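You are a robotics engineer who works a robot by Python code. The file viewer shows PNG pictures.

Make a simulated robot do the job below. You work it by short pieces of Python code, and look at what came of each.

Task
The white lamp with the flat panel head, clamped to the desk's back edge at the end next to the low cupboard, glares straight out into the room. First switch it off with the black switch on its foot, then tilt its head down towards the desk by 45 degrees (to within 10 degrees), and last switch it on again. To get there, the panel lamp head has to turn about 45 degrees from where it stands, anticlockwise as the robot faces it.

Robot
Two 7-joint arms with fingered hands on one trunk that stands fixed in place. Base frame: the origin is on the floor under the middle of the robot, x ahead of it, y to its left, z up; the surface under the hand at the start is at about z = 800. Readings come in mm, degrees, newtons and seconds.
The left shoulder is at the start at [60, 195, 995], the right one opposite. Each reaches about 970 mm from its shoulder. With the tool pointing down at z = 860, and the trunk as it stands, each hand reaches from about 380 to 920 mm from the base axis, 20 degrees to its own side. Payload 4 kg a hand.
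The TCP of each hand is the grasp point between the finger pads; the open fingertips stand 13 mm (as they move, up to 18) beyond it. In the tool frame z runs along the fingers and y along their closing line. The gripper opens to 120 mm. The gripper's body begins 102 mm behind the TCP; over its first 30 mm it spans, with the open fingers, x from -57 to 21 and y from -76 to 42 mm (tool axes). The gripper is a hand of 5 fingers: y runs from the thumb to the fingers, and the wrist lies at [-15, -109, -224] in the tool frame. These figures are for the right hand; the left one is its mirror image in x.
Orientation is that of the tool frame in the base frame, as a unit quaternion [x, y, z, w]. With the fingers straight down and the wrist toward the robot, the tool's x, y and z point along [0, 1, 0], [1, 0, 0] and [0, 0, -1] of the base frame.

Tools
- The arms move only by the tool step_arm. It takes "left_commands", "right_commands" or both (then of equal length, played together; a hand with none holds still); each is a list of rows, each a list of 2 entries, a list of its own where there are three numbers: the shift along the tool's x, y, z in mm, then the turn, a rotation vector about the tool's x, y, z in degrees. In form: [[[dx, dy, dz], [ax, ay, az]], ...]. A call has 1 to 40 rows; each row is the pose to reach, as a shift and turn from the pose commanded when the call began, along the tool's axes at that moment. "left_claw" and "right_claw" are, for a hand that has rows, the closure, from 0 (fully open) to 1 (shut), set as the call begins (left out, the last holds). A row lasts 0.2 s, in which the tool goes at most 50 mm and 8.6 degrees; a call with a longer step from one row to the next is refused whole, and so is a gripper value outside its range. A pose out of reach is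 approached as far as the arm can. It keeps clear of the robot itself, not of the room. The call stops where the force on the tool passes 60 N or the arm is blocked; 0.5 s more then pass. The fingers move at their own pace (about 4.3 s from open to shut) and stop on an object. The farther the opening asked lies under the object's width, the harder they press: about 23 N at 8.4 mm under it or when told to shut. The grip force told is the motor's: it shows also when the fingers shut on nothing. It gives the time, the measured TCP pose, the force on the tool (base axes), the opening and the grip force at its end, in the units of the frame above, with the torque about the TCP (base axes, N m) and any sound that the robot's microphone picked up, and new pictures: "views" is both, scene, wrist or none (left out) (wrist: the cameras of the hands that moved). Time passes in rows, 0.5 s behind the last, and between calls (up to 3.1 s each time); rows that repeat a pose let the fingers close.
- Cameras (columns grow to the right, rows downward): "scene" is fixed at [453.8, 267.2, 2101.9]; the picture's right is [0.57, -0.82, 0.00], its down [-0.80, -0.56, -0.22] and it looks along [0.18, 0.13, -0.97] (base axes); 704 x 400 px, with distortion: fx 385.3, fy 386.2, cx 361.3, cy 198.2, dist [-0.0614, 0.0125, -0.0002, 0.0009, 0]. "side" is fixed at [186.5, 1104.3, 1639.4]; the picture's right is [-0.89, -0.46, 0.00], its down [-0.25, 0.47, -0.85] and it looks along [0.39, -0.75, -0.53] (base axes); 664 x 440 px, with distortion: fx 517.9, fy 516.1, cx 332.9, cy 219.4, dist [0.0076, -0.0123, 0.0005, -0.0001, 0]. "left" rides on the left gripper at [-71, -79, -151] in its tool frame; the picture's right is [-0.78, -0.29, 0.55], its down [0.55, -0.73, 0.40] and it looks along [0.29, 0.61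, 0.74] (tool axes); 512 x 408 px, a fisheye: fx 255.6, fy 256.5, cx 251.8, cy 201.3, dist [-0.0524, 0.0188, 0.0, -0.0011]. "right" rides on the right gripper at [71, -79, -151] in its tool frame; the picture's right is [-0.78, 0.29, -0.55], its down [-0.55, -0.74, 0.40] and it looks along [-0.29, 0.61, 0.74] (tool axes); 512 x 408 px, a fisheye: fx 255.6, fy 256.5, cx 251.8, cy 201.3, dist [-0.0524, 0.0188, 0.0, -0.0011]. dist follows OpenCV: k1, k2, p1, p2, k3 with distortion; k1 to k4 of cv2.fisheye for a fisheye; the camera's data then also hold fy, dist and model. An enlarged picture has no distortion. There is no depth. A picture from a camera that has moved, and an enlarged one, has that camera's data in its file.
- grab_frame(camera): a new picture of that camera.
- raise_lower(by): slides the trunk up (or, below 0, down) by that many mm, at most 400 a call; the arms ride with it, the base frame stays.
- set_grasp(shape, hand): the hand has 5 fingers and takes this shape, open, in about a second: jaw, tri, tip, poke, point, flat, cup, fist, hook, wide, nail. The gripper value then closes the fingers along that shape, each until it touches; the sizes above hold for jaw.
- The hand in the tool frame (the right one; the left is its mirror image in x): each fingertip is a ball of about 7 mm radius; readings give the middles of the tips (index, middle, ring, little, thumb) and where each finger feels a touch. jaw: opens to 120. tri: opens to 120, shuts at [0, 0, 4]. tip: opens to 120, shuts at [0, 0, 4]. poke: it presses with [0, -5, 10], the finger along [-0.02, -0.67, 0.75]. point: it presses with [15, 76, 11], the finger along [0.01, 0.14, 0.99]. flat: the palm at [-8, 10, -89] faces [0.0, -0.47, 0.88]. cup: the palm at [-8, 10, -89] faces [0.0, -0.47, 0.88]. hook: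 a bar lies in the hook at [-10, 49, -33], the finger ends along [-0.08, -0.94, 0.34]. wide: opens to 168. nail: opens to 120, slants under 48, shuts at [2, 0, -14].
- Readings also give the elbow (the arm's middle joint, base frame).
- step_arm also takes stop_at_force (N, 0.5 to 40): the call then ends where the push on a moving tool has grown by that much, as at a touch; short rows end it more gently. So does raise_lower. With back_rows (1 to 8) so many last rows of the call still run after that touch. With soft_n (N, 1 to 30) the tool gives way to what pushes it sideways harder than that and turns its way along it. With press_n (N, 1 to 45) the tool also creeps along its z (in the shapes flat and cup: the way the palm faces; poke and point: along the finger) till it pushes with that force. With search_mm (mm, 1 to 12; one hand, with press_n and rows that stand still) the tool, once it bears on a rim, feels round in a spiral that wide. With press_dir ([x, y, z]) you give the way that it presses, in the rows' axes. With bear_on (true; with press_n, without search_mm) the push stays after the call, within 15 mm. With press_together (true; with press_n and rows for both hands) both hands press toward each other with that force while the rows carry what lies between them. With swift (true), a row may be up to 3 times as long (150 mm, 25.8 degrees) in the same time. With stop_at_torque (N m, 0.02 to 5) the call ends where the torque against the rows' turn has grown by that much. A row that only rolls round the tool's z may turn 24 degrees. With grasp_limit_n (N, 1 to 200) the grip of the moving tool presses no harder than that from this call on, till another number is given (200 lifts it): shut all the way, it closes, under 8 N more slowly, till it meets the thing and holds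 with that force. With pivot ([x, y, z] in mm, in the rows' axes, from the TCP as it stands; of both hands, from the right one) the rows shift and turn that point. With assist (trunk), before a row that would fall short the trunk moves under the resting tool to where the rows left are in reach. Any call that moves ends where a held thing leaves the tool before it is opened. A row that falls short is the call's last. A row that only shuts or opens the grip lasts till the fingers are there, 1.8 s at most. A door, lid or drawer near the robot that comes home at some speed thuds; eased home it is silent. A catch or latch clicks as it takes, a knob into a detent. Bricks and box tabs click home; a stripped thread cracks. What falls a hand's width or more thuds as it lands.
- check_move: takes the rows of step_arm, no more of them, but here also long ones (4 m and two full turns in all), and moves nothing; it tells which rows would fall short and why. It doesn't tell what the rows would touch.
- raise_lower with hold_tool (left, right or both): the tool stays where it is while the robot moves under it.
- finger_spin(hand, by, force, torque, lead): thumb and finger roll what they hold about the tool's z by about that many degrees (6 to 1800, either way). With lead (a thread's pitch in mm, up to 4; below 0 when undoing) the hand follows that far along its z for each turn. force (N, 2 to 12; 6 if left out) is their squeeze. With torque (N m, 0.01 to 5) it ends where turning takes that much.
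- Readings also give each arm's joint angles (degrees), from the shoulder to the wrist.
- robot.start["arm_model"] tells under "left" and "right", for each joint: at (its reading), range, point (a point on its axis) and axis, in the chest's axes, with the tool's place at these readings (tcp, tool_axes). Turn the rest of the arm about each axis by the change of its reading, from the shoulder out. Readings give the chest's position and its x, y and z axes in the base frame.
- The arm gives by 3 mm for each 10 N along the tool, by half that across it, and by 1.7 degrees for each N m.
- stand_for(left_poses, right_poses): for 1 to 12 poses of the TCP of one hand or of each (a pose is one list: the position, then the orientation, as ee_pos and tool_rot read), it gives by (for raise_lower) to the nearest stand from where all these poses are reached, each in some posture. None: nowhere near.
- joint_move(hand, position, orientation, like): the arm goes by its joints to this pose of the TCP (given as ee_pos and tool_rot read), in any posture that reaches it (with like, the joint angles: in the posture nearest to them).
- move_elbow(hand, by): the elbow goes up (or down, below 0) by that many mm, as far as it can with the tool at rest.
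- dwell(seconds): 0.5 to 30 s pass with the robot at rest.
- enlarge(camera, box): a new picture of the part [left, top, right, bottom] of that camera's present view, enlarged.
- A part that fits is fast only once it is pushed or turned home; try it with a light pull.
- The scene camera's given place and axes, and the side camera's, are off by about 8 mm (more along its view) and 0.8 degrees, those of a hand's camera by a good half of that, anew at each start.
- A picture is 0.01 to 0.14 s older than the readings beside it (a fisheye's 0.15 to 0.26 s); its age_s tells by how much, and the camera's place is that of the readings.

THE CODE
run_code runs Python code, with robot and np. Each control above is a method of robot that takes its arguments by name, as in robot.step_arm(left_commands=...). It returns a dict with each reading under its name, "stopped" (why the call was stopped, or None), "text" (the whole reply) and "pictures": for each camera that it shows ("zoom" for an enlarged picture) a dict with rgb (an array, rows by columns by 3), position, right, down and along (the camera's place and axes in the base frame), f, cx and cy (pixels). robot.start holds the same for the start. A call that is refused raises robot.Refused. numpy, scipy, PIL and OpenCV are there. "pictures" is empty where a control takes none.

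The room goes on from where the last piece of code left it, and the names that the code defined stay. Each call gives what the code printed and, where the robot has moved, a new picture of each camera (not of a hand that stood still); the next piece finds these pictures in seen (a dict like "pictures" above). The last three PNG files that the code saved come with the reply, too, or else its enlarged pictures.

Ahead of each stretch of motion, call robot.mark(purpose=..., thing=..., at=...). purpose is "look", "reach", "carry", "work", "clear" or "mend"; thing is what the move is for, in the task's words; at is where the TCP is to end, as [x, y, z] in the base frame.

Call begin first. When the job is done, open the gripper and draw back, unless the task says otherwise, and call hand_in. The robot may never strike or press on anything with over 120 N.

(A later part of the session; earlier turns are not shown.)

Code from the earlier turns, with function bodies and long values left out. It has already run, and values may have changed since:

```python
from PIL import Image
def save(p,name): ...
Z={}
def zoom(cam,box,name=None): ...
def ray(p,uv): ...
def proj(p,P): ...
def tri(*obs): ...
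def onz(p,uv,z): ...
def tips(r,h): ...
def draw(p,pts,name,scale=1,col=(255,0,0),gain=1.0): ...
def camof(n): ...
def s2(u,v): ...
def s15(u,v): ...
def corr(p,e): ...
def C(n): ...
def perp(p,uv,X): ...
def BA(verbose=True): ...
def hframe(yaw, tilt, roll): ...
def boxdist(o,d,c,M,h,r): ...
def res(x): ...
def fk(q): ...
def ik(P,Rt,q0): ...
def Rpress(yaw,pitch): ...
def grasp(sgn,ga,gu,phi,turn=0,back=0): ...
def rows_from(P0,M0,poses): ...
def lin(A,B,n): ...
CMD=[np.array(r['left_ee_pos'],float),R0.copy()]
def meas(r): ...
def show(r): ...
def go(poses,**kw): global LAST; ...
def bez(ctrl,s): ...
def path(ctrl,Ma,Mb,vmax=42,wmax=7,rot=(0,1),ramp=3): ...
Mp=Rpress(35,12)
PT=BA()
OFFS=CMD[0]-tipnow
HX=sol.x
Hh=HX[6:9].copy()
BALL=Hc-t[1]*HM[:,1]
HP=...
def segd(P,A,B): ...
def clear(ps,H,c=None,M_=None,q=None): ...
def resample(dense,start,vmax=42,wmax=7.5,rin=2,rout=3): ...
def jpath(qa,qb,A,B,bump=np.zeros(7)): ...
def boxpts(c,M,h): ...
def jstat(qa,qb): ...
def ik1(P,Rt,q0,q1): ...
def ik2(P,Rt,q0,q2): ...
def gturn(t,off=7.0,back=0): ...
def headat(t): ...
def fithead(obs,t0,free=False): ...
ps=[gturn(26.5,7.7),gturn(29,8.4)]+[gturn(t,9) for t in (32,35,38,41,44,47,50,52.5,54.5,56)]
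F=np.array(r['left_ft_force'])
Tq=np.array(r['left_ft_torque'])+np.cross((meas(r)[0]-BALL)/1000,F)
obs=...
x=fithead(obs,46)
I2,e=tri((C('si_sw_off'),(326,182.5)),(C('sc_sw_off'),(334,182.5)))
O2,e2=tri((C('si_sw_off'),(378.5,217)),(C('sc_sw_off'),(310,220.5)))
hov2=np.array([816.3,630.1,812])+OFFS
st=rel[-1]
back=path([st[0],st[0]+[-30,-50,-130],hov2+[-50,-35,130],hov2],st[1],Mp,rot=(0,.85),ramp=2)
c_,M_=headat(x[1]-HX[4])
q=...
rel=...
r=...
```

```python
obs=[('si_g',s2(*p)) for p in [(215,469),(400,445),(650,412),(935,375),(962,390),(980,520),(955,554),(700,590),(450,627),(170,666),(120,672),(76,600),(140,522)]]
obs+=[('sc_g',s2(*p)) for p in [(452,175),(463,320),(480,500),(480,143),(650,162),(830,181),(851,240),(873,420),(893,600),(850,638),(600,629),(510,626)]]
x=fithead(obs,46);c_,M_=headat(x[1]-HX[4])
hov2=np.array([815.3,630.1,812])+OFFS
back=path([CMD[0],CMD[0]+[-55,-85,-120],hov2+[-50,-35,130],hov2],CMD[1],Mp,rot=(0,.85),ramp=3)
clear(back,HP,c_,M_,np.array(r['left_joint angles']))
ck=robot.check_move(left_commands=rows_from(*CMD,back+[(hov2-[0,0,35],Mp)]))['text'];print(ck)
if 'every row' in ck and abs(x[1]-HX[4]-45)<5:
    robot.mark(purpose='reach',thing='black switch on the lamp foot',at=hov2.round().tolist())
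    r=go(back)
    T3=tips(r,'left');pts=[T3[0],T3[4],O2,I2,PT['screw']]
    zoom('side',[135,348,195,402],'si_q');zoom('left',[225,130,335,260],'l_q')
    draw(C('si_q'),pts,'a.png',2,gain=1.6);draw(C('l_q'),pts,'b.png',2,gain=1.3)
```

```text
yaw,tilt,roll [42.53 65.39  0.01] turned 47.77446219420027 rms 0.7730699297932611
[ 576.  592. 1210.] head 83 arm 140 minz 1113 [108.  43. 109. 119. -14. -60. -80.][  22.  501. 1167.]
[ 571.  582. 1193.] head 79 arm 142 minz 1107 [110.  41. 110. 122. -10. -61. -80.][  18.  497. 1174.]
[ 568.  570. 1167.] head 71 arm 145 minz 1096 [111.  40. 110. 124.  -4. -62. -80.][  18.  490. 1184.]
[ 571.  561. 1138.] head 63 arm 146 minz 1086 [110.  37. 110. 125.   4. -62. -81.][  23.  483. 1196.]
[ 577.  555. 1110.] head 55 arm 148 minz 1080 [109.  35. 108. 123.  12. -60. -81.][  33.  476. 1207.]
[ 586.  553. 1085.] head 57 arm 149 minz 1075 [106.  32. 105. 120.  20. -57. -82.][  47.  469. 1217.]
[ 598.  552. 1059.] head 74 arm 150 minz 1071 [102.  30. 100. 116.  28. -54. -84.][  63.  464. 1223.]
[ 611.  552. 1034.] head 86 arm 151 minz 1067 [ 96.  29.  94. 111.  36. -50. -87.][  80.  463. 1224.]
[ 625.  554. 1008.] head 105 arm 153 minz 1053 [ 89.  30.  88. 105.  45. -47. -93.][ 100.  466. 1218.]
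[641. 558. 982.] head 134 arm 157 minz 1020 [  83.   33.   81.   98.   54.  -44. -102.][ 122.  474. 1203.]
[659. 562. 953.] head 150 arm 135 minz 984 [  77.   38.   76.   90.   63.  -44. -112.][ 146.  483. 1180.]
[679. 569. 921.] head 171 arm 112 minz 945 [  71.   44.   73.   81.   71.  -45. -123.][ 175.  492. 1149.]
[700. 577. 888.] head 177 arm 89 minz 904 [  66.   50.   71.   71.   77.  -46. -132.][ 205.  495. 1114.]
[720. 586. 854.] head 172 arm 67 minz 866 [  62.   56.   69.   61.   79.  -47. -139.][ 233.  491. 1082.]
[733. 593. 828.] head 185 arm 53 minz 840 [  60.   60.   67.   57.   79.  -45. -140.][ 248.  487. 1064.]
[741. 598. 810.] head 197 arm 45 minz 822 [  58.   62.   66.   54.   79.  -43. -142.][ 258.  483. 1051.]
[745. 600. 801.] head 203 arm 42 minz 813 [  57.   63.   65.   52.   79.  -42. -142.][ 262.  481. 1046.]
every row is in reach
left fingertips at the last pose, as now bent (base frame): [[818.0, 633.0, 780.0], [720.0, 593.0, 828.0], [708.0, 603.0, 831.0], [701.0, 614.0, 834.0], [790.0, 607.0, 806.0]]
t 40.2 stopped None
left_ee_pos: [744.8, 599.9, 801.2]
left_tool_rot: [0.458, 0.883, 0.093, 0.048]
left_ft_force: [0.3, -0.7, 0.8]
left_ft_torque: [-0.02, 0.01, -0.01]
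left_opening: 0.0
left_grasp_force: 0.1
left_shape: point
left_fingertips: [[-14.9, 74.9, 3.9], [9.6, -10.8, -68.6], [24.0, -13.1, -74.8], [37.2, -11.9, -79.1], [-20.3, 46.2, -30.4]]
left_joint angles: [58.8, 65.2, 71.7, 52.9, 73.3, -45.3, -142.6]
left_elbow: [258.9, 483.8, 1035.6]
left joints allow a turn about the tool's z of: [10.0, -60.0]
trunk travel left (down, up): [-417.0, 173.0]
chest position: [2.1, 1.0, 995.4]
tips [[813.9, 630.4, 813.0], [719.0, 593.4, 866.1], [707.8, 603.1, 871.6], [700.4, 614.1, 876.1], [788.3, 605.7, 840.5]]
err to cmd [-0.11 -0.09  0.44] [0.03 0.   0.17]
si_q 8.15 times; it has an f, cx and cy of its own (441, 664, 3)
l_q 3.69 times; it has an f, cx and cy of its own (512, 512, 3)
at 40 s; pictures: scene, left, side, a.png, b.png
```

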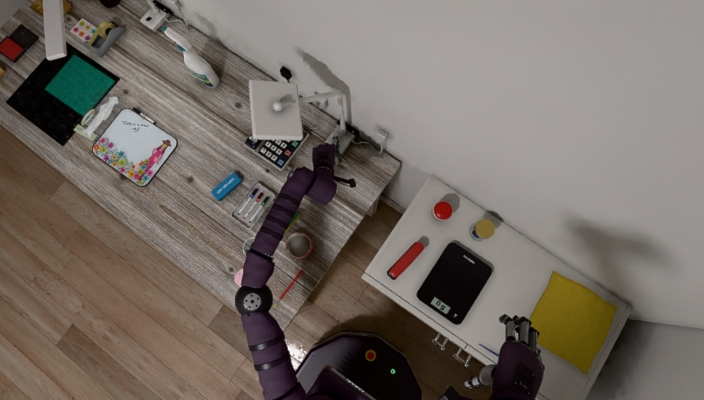

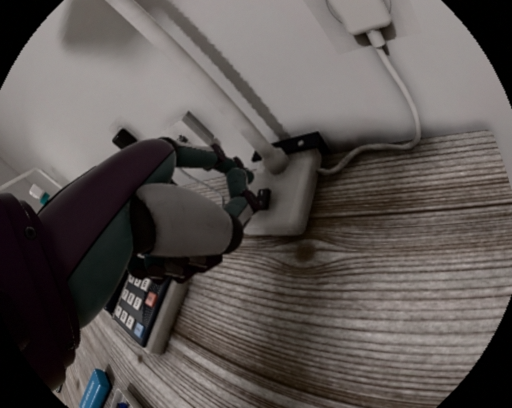

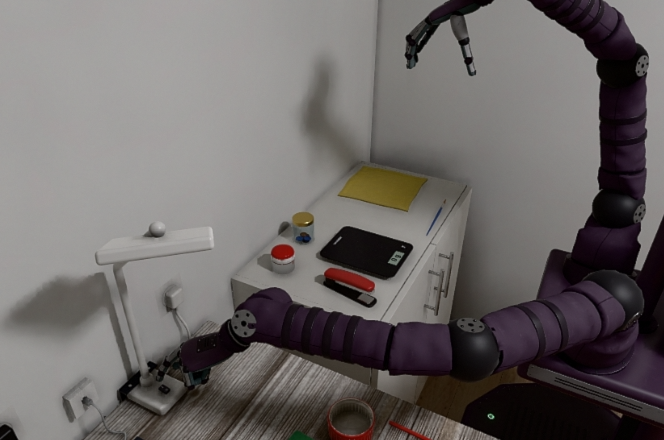

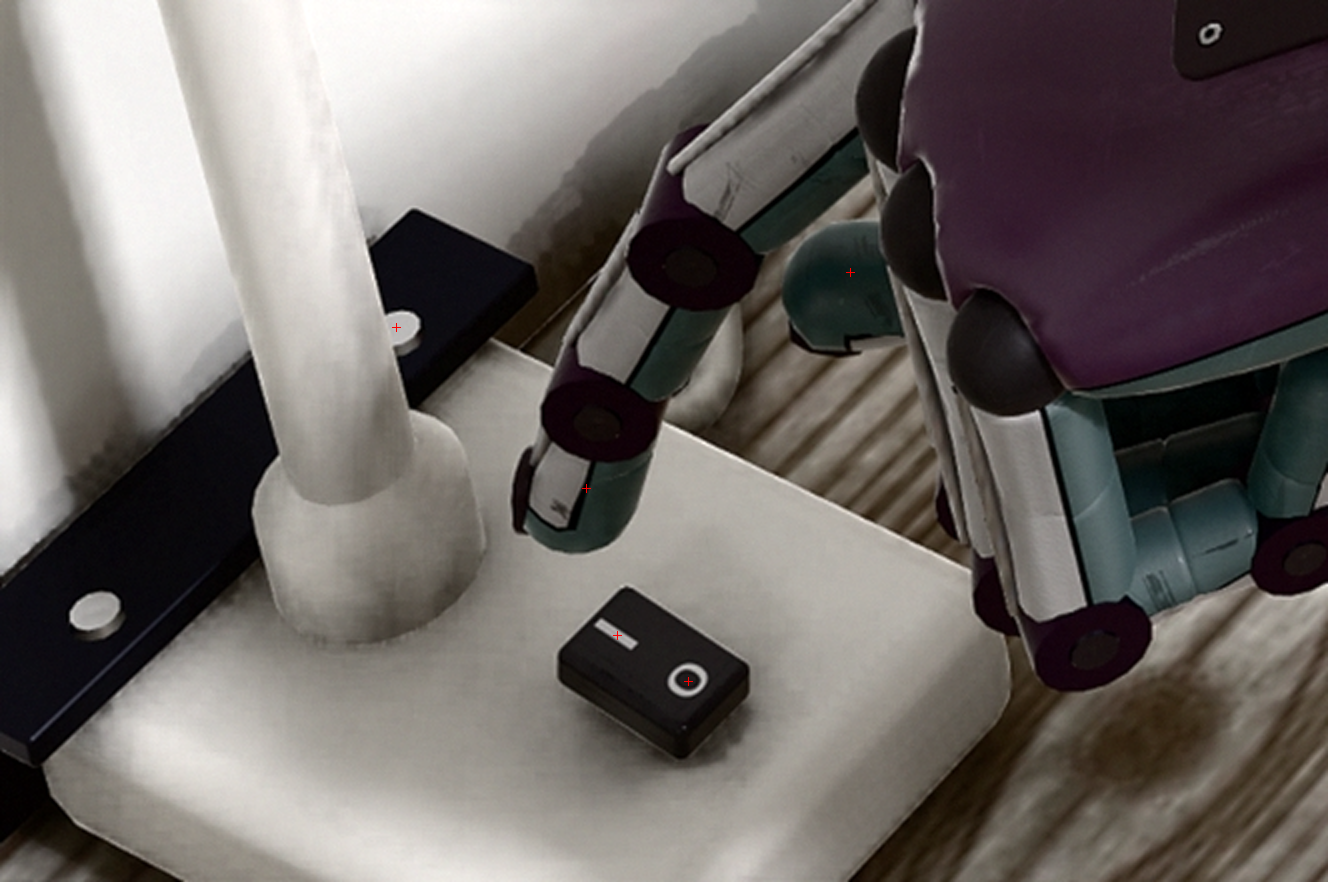

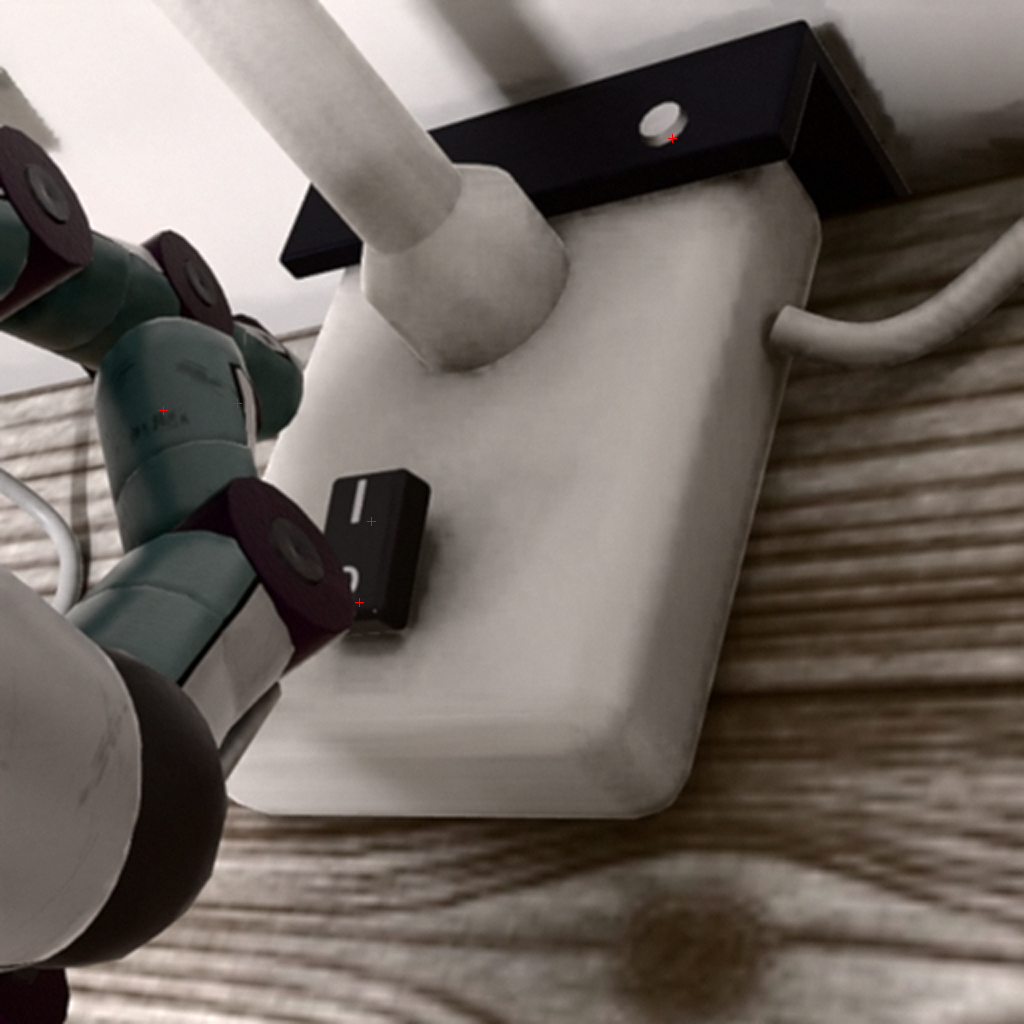

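```python
tipnow,e=tri((C('si_q'),s2(581,497)),(C('l_q'),s2(262,411)));print(tipnow,e)
assert np.linalg.norm(tipnow-T3[0])<5
OF2=CMD[0]-tipnow
aim=np.array([815.6,630.1])
tp=[(*(tipnow[:2]+aim)/2,tipnow[2]-4),(*aim,804),(*aim,799.5),(*aim,796)]+[(aim[0]-0.15*max(0,792.5-z),aim[1],z) for z in np.arange(793.5,780.9,-1.25)]
ps=[(np.array(t)+OF2,Mp) for t in tp]
robot.mark(purpose='work',thing='black switch on the lamp foot',at=ps[-1][0].round().tolist())
r=go(ps,stop_at_force=8)
p=zoom('side',[135,348,195,402],'si_p2')
```

```text
[815.58 629.89 809.48] [0.3366199965961554, 0.3366199965961612]
t 43.6 stopped None
left_ee_pos: [745.1, 599.9, 775.3]
left_tool_rot: [0.459, 0.882, 0.097, 0.053]
left_ft_force: [1.2, 0.2, 4.4]
left_ft_torque: [0.15, -0.37, -0.09]
left_opening: 0.0
left_grasp_force: 0.0
left_shape: point
left_fingertips: [[-15.3, 78.1, 3.8], [9.6, -10.8, -68.6], [24.0, -13.1, -74.8], [37.2, -11.9, -79.1], [-20.3, 46.2, -30.4]]
left_touch: [[-13.9, 76.0, 8.2], -, -, -, -]
left_joint angles: [59.4, 66.7, 70.1, 53.8, 71.2, -42.6, -140.0]
left_elbow: [260.0, 488.3, 1023.1]
left joints allow a turn about the tool's z of: [10.0, -60.0]
trunk travel left (down, up): [-417.0, 173.0]
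chest position: [1.9, 0.6, 995.5]
heard: click
tips [[816.9, 631.6, 788.8], [718.5, 593.3, 839.8], [707.2, 603.1, 845.3], [699.8, 614.0, 849.7], [788.1, 605.4, 815.2]]
err to cmd [ 1.89 -0.3   3.02] [ 0.18 -0.71 -0.01]
si_p2 8.15 times; it has an f, cx and cy of its own (441, 664, 3)
at 44 s; pictures: scene, left, side, 104_zoom.png
```

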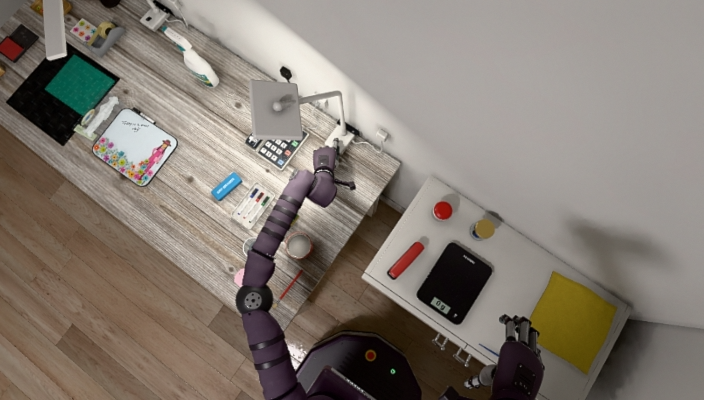

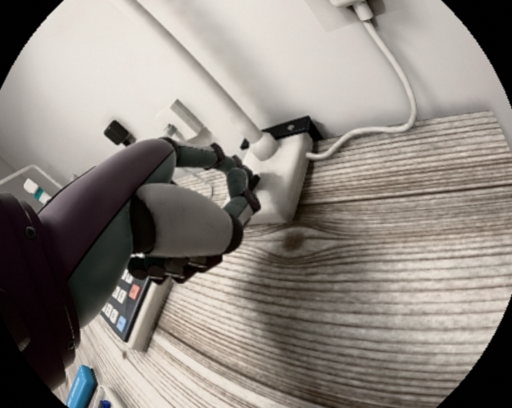

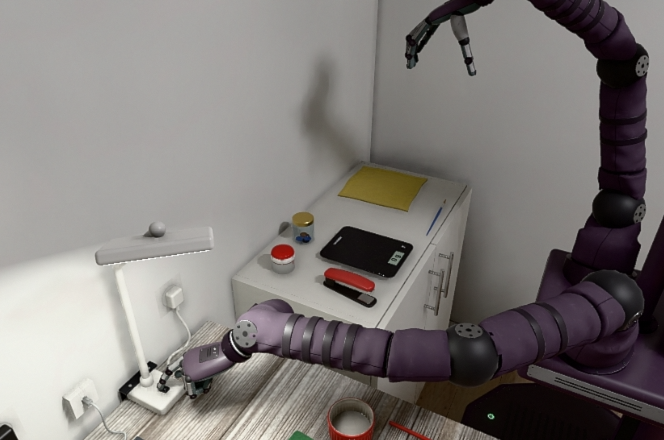

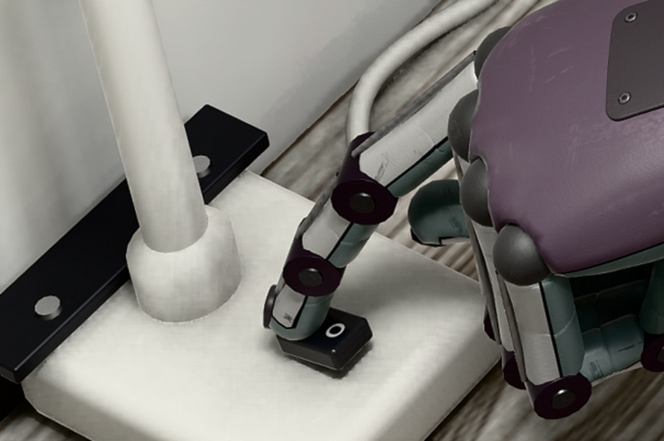

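```python
lift=[(CMD[0]+np.array([1,0,8]),Mp),(CMD[0]+np.array([1,0,22]),Mp)]
st=lift[-1][0];end=np.array([580,460,970.])
ps=lift+path([st,st+[-10,-8,90],end],Mp,Mp,ramp=2)
clear(ps,HP,c_,M_,np.array(r['left_joint angles']))
ck=robot.check_move(left_commands=rows_from(*CMD,ps))['text'];print(ck)
if 'every row' in ck:
    robot.mark(purpose='clear',thing='black switch on the lamp foot',at=end.tolist())
    r=go(ps)
    r=robot.set_grasp(shape='jaw',hand='left');show(r)
    zoom('side',[85,180,260,290],'si_g');zoom('side',[135,372,190,408],'si_sw_on')
    draw(C('si_g'),boxpts(c_,M_,Hh),'a.png',2,gain=1.2);draw(Z['si_sw_on'],[],'b.png')
    p=zoom('scene',[225,130,410,310],'sc_d2')
    Image.fromarray(np.vstack([Z['sc_d']['rgb'],p['rgb']])).save('c.png')
```

```text
[744. 600. 780.] head 222 arm 43 minz 792 [  59.   66.   70.   53.   73.  -43. -142.][ 261.  485. 1025.]
[744. 600. 794.] head 209 arm 43 minz 806 [  59.   65.   70.   53.   74.  -44. -142.][ 260.  485. 1033.]
[742. 598. 808.] head 198 arm 45 minz 820 [  59.   64.   70.   54.   76.  -45. -142.][ 257.  485. 1042.]
[733. 591. 833.] head 182 arm 53 minz 845 [  60.   60.   70.   57.   77.  -46. -141.][ 247.  488. 1061.]
[714. 574. 865.] head 173 arm 76 minz 877 [  63.   55.   71.   65.   79.  -48. -137.][ 226.  492. 1091.]
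[690. 554. 892.] head 176 arm 105 minz 904 [  66.   49.   72.   72.   80.  -50. -133.][ 203.  493. 1121.]
[664. 532. 915.] head 176 arm 138 minz 927 [  70.   44.   74.   80.   82.  -51. -128.][ 179.  490. 1150.]
[637. 509. 935.] head 178 arm 173 minz 947 [  75.   38.   77.   87.   85.  -51. -125.][ 155.  481. 1180.]
[609. 485. 953.] head 181 arm 209 minz 965 [  80.   32.   81.   94.   87.  -51. -122.][ 130.  468. 1208.]
[590. 468. 965.] head 186 arm 234 minz 977 [  85.   28.   84.   98.   90.  -50. -120.][ 113.  456. 1227.]
[580. 460. 970.] head 190 arm 246 minz 982 [  88.   26.   87.  100.   91.  -49. -119.][ 105.  449. 1237.]
every row is in reach
left fingertips at the last pose, as now bent (base frame): [[652.0, 492.0, 982.0], [554.0, 454.0, 1035.0], [543.0, 463.0, 1041.0], [536.0, 474.0, 1045.0], [623.0, 466.0, 1009.0]]
t 46.3 stopped None
left_ee_pos: [580.4, 459.9, 970.3]
left_tool_rot: [0.459, 0.882, 0.093, 0.049]
left_ft_force: [0.3, -0.3, 0.1]
left_ft_torque: [0.02, 0.01, 0.04]
left_opening: 114.1
left_grasp_force: 0.1
left_shape: point
left_fingertips: [[-14.0, 75.6, 3.6], [9.6, -10.8, -68.6], [24.0, -13.1, -74.8], [37.2, -11.9, -79.1], [-20.3, 46.2, -30.4]]
left_joint angles: [87.9, 34.7, 94.0, 100.4, 84.0, -58.0, -119.0]
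left_elbow: [104.9, 480.6, 1202.5]
left joints allow a turn about the tool's z of: [30.0, -330.0]
trunk travel left (down, up): [-417.0, 173.0]
chest position: [1.6, 0.7, 995.2]
tips [[649.6, 491.3, 982.6], [554.5, 453.5, 1035.1], [543.3, 463.3, 1040.7], [535.9, 474.3, 1045.1], [623.8, 465.6, 1009.7]]
err to cmd [ 0.4 -0.1  0.3] [-0.01 -0.09  0.01]
t 47.2 stopped None
left_ee_pos: [580.4, 460.2, 970.5]
left_tool_rot: [0.459, 0.882, 0.092, 0.048]
left_ft_force: [0.4, -0.3, 0.5]
left_ft_torque: [-0.01, -0.01, -0.01]
left_opening: 108.4
left_grasp_force: 0.1
left_shape: jaw
left_fingertips: [[-5.8, 67.3, 5.2], [10.0, 55.9, 5.0], [27.7, 61.4, 0.9], [44.8, 57.4, -11.8], [-2.6, -59.9, 4.1]]
left_joint angles: [87.8, 34.8, 94.0, 100.3, 84.2, -58.1, -119.2]
left_elbow: [105.7, 480.6, 1200.8]
trunk travel left (down, up): [-417.0, 173.0]
chest position: [1.6, 0.7, 995.2]
tips [[638.5, 493.8, 979.3], [620.3, 500.4, 977.1], [613.9, 517.5, 982.3], [598.7, 527.7, 993.9], [534.6, 424.9, 954.1]]
si_g 3.80 times; it has an f, cx and cy of its own (441, 664, 3)
si_sw_on 12.08 times; it has an f, cx and cy of its own (441, 664, 3)
sc_d2 2.18 times; it has an f, cx and cy of its own (397, 704, 3)
at 47 s; pictures: scene, left, side, a.png, b.png, c.png
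```

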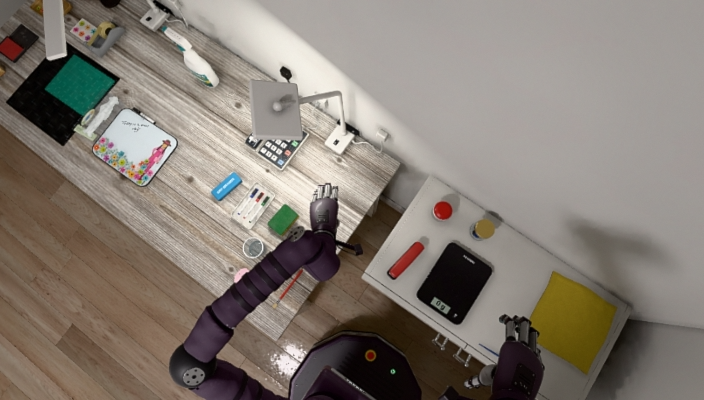

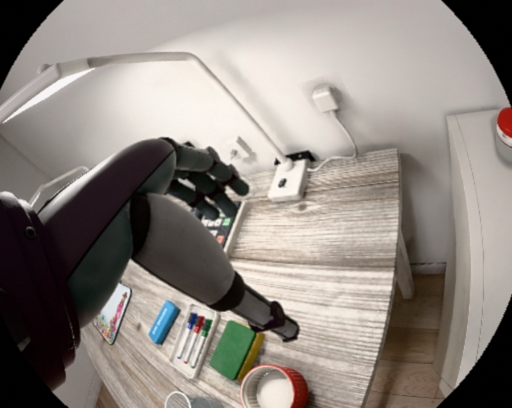

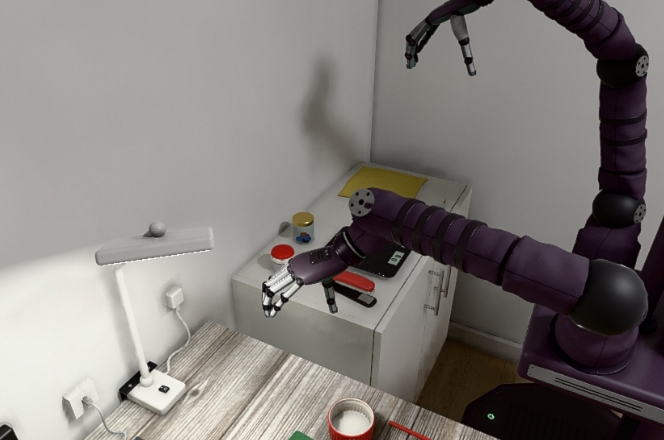

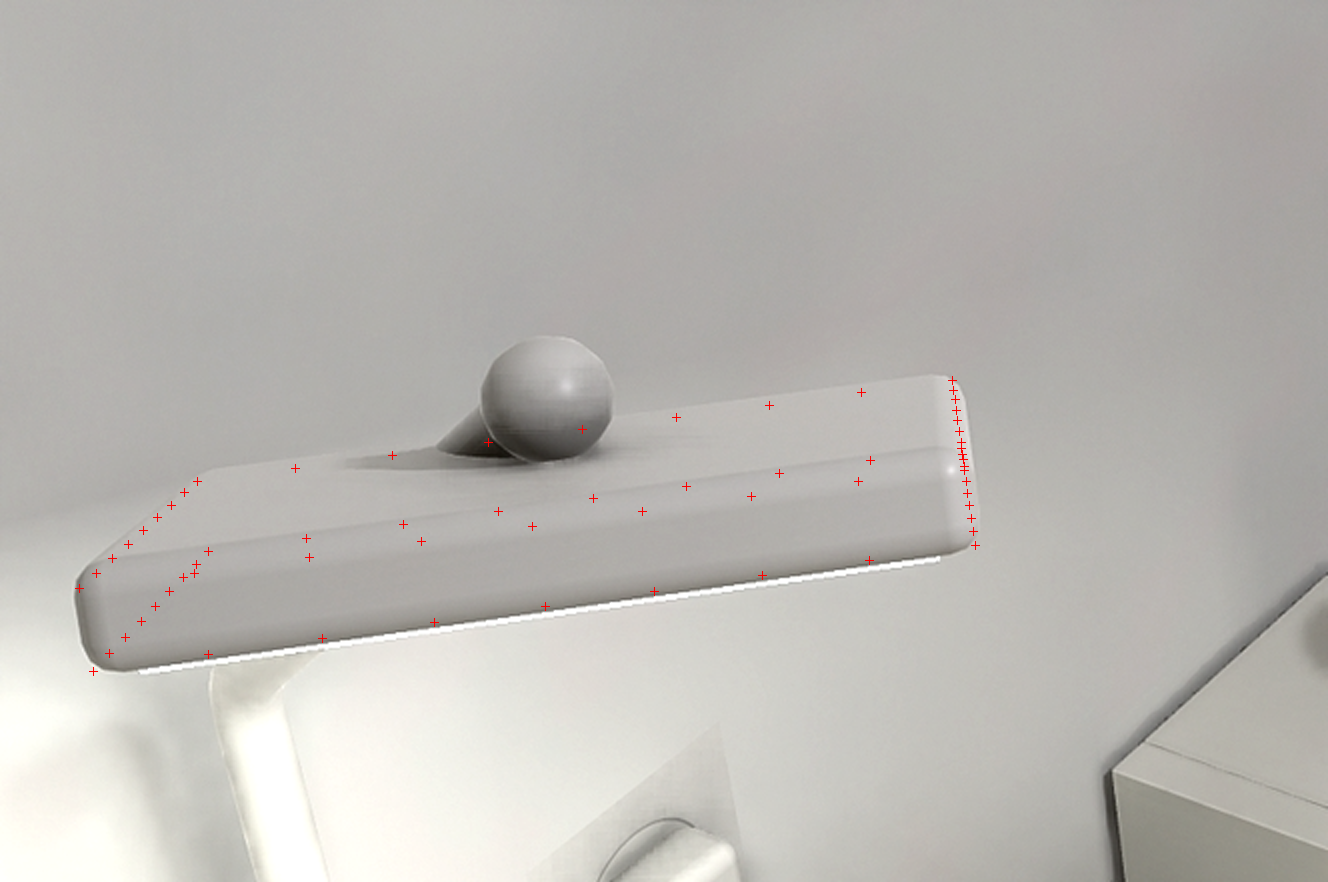

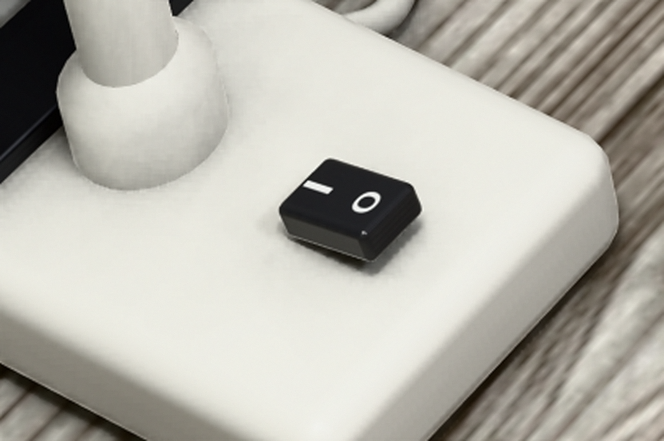

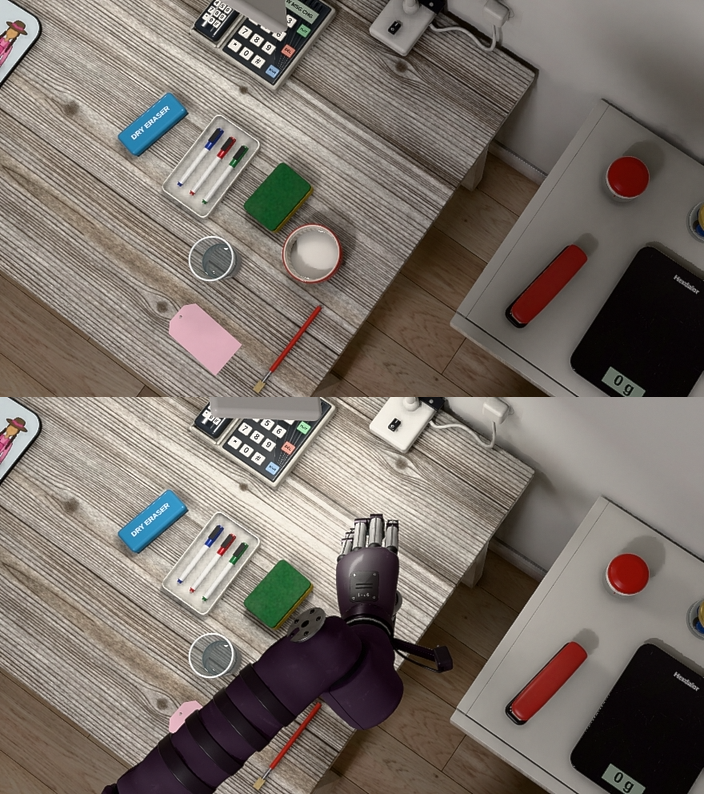

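Request:
hand_in()

```text
Handed in.
```

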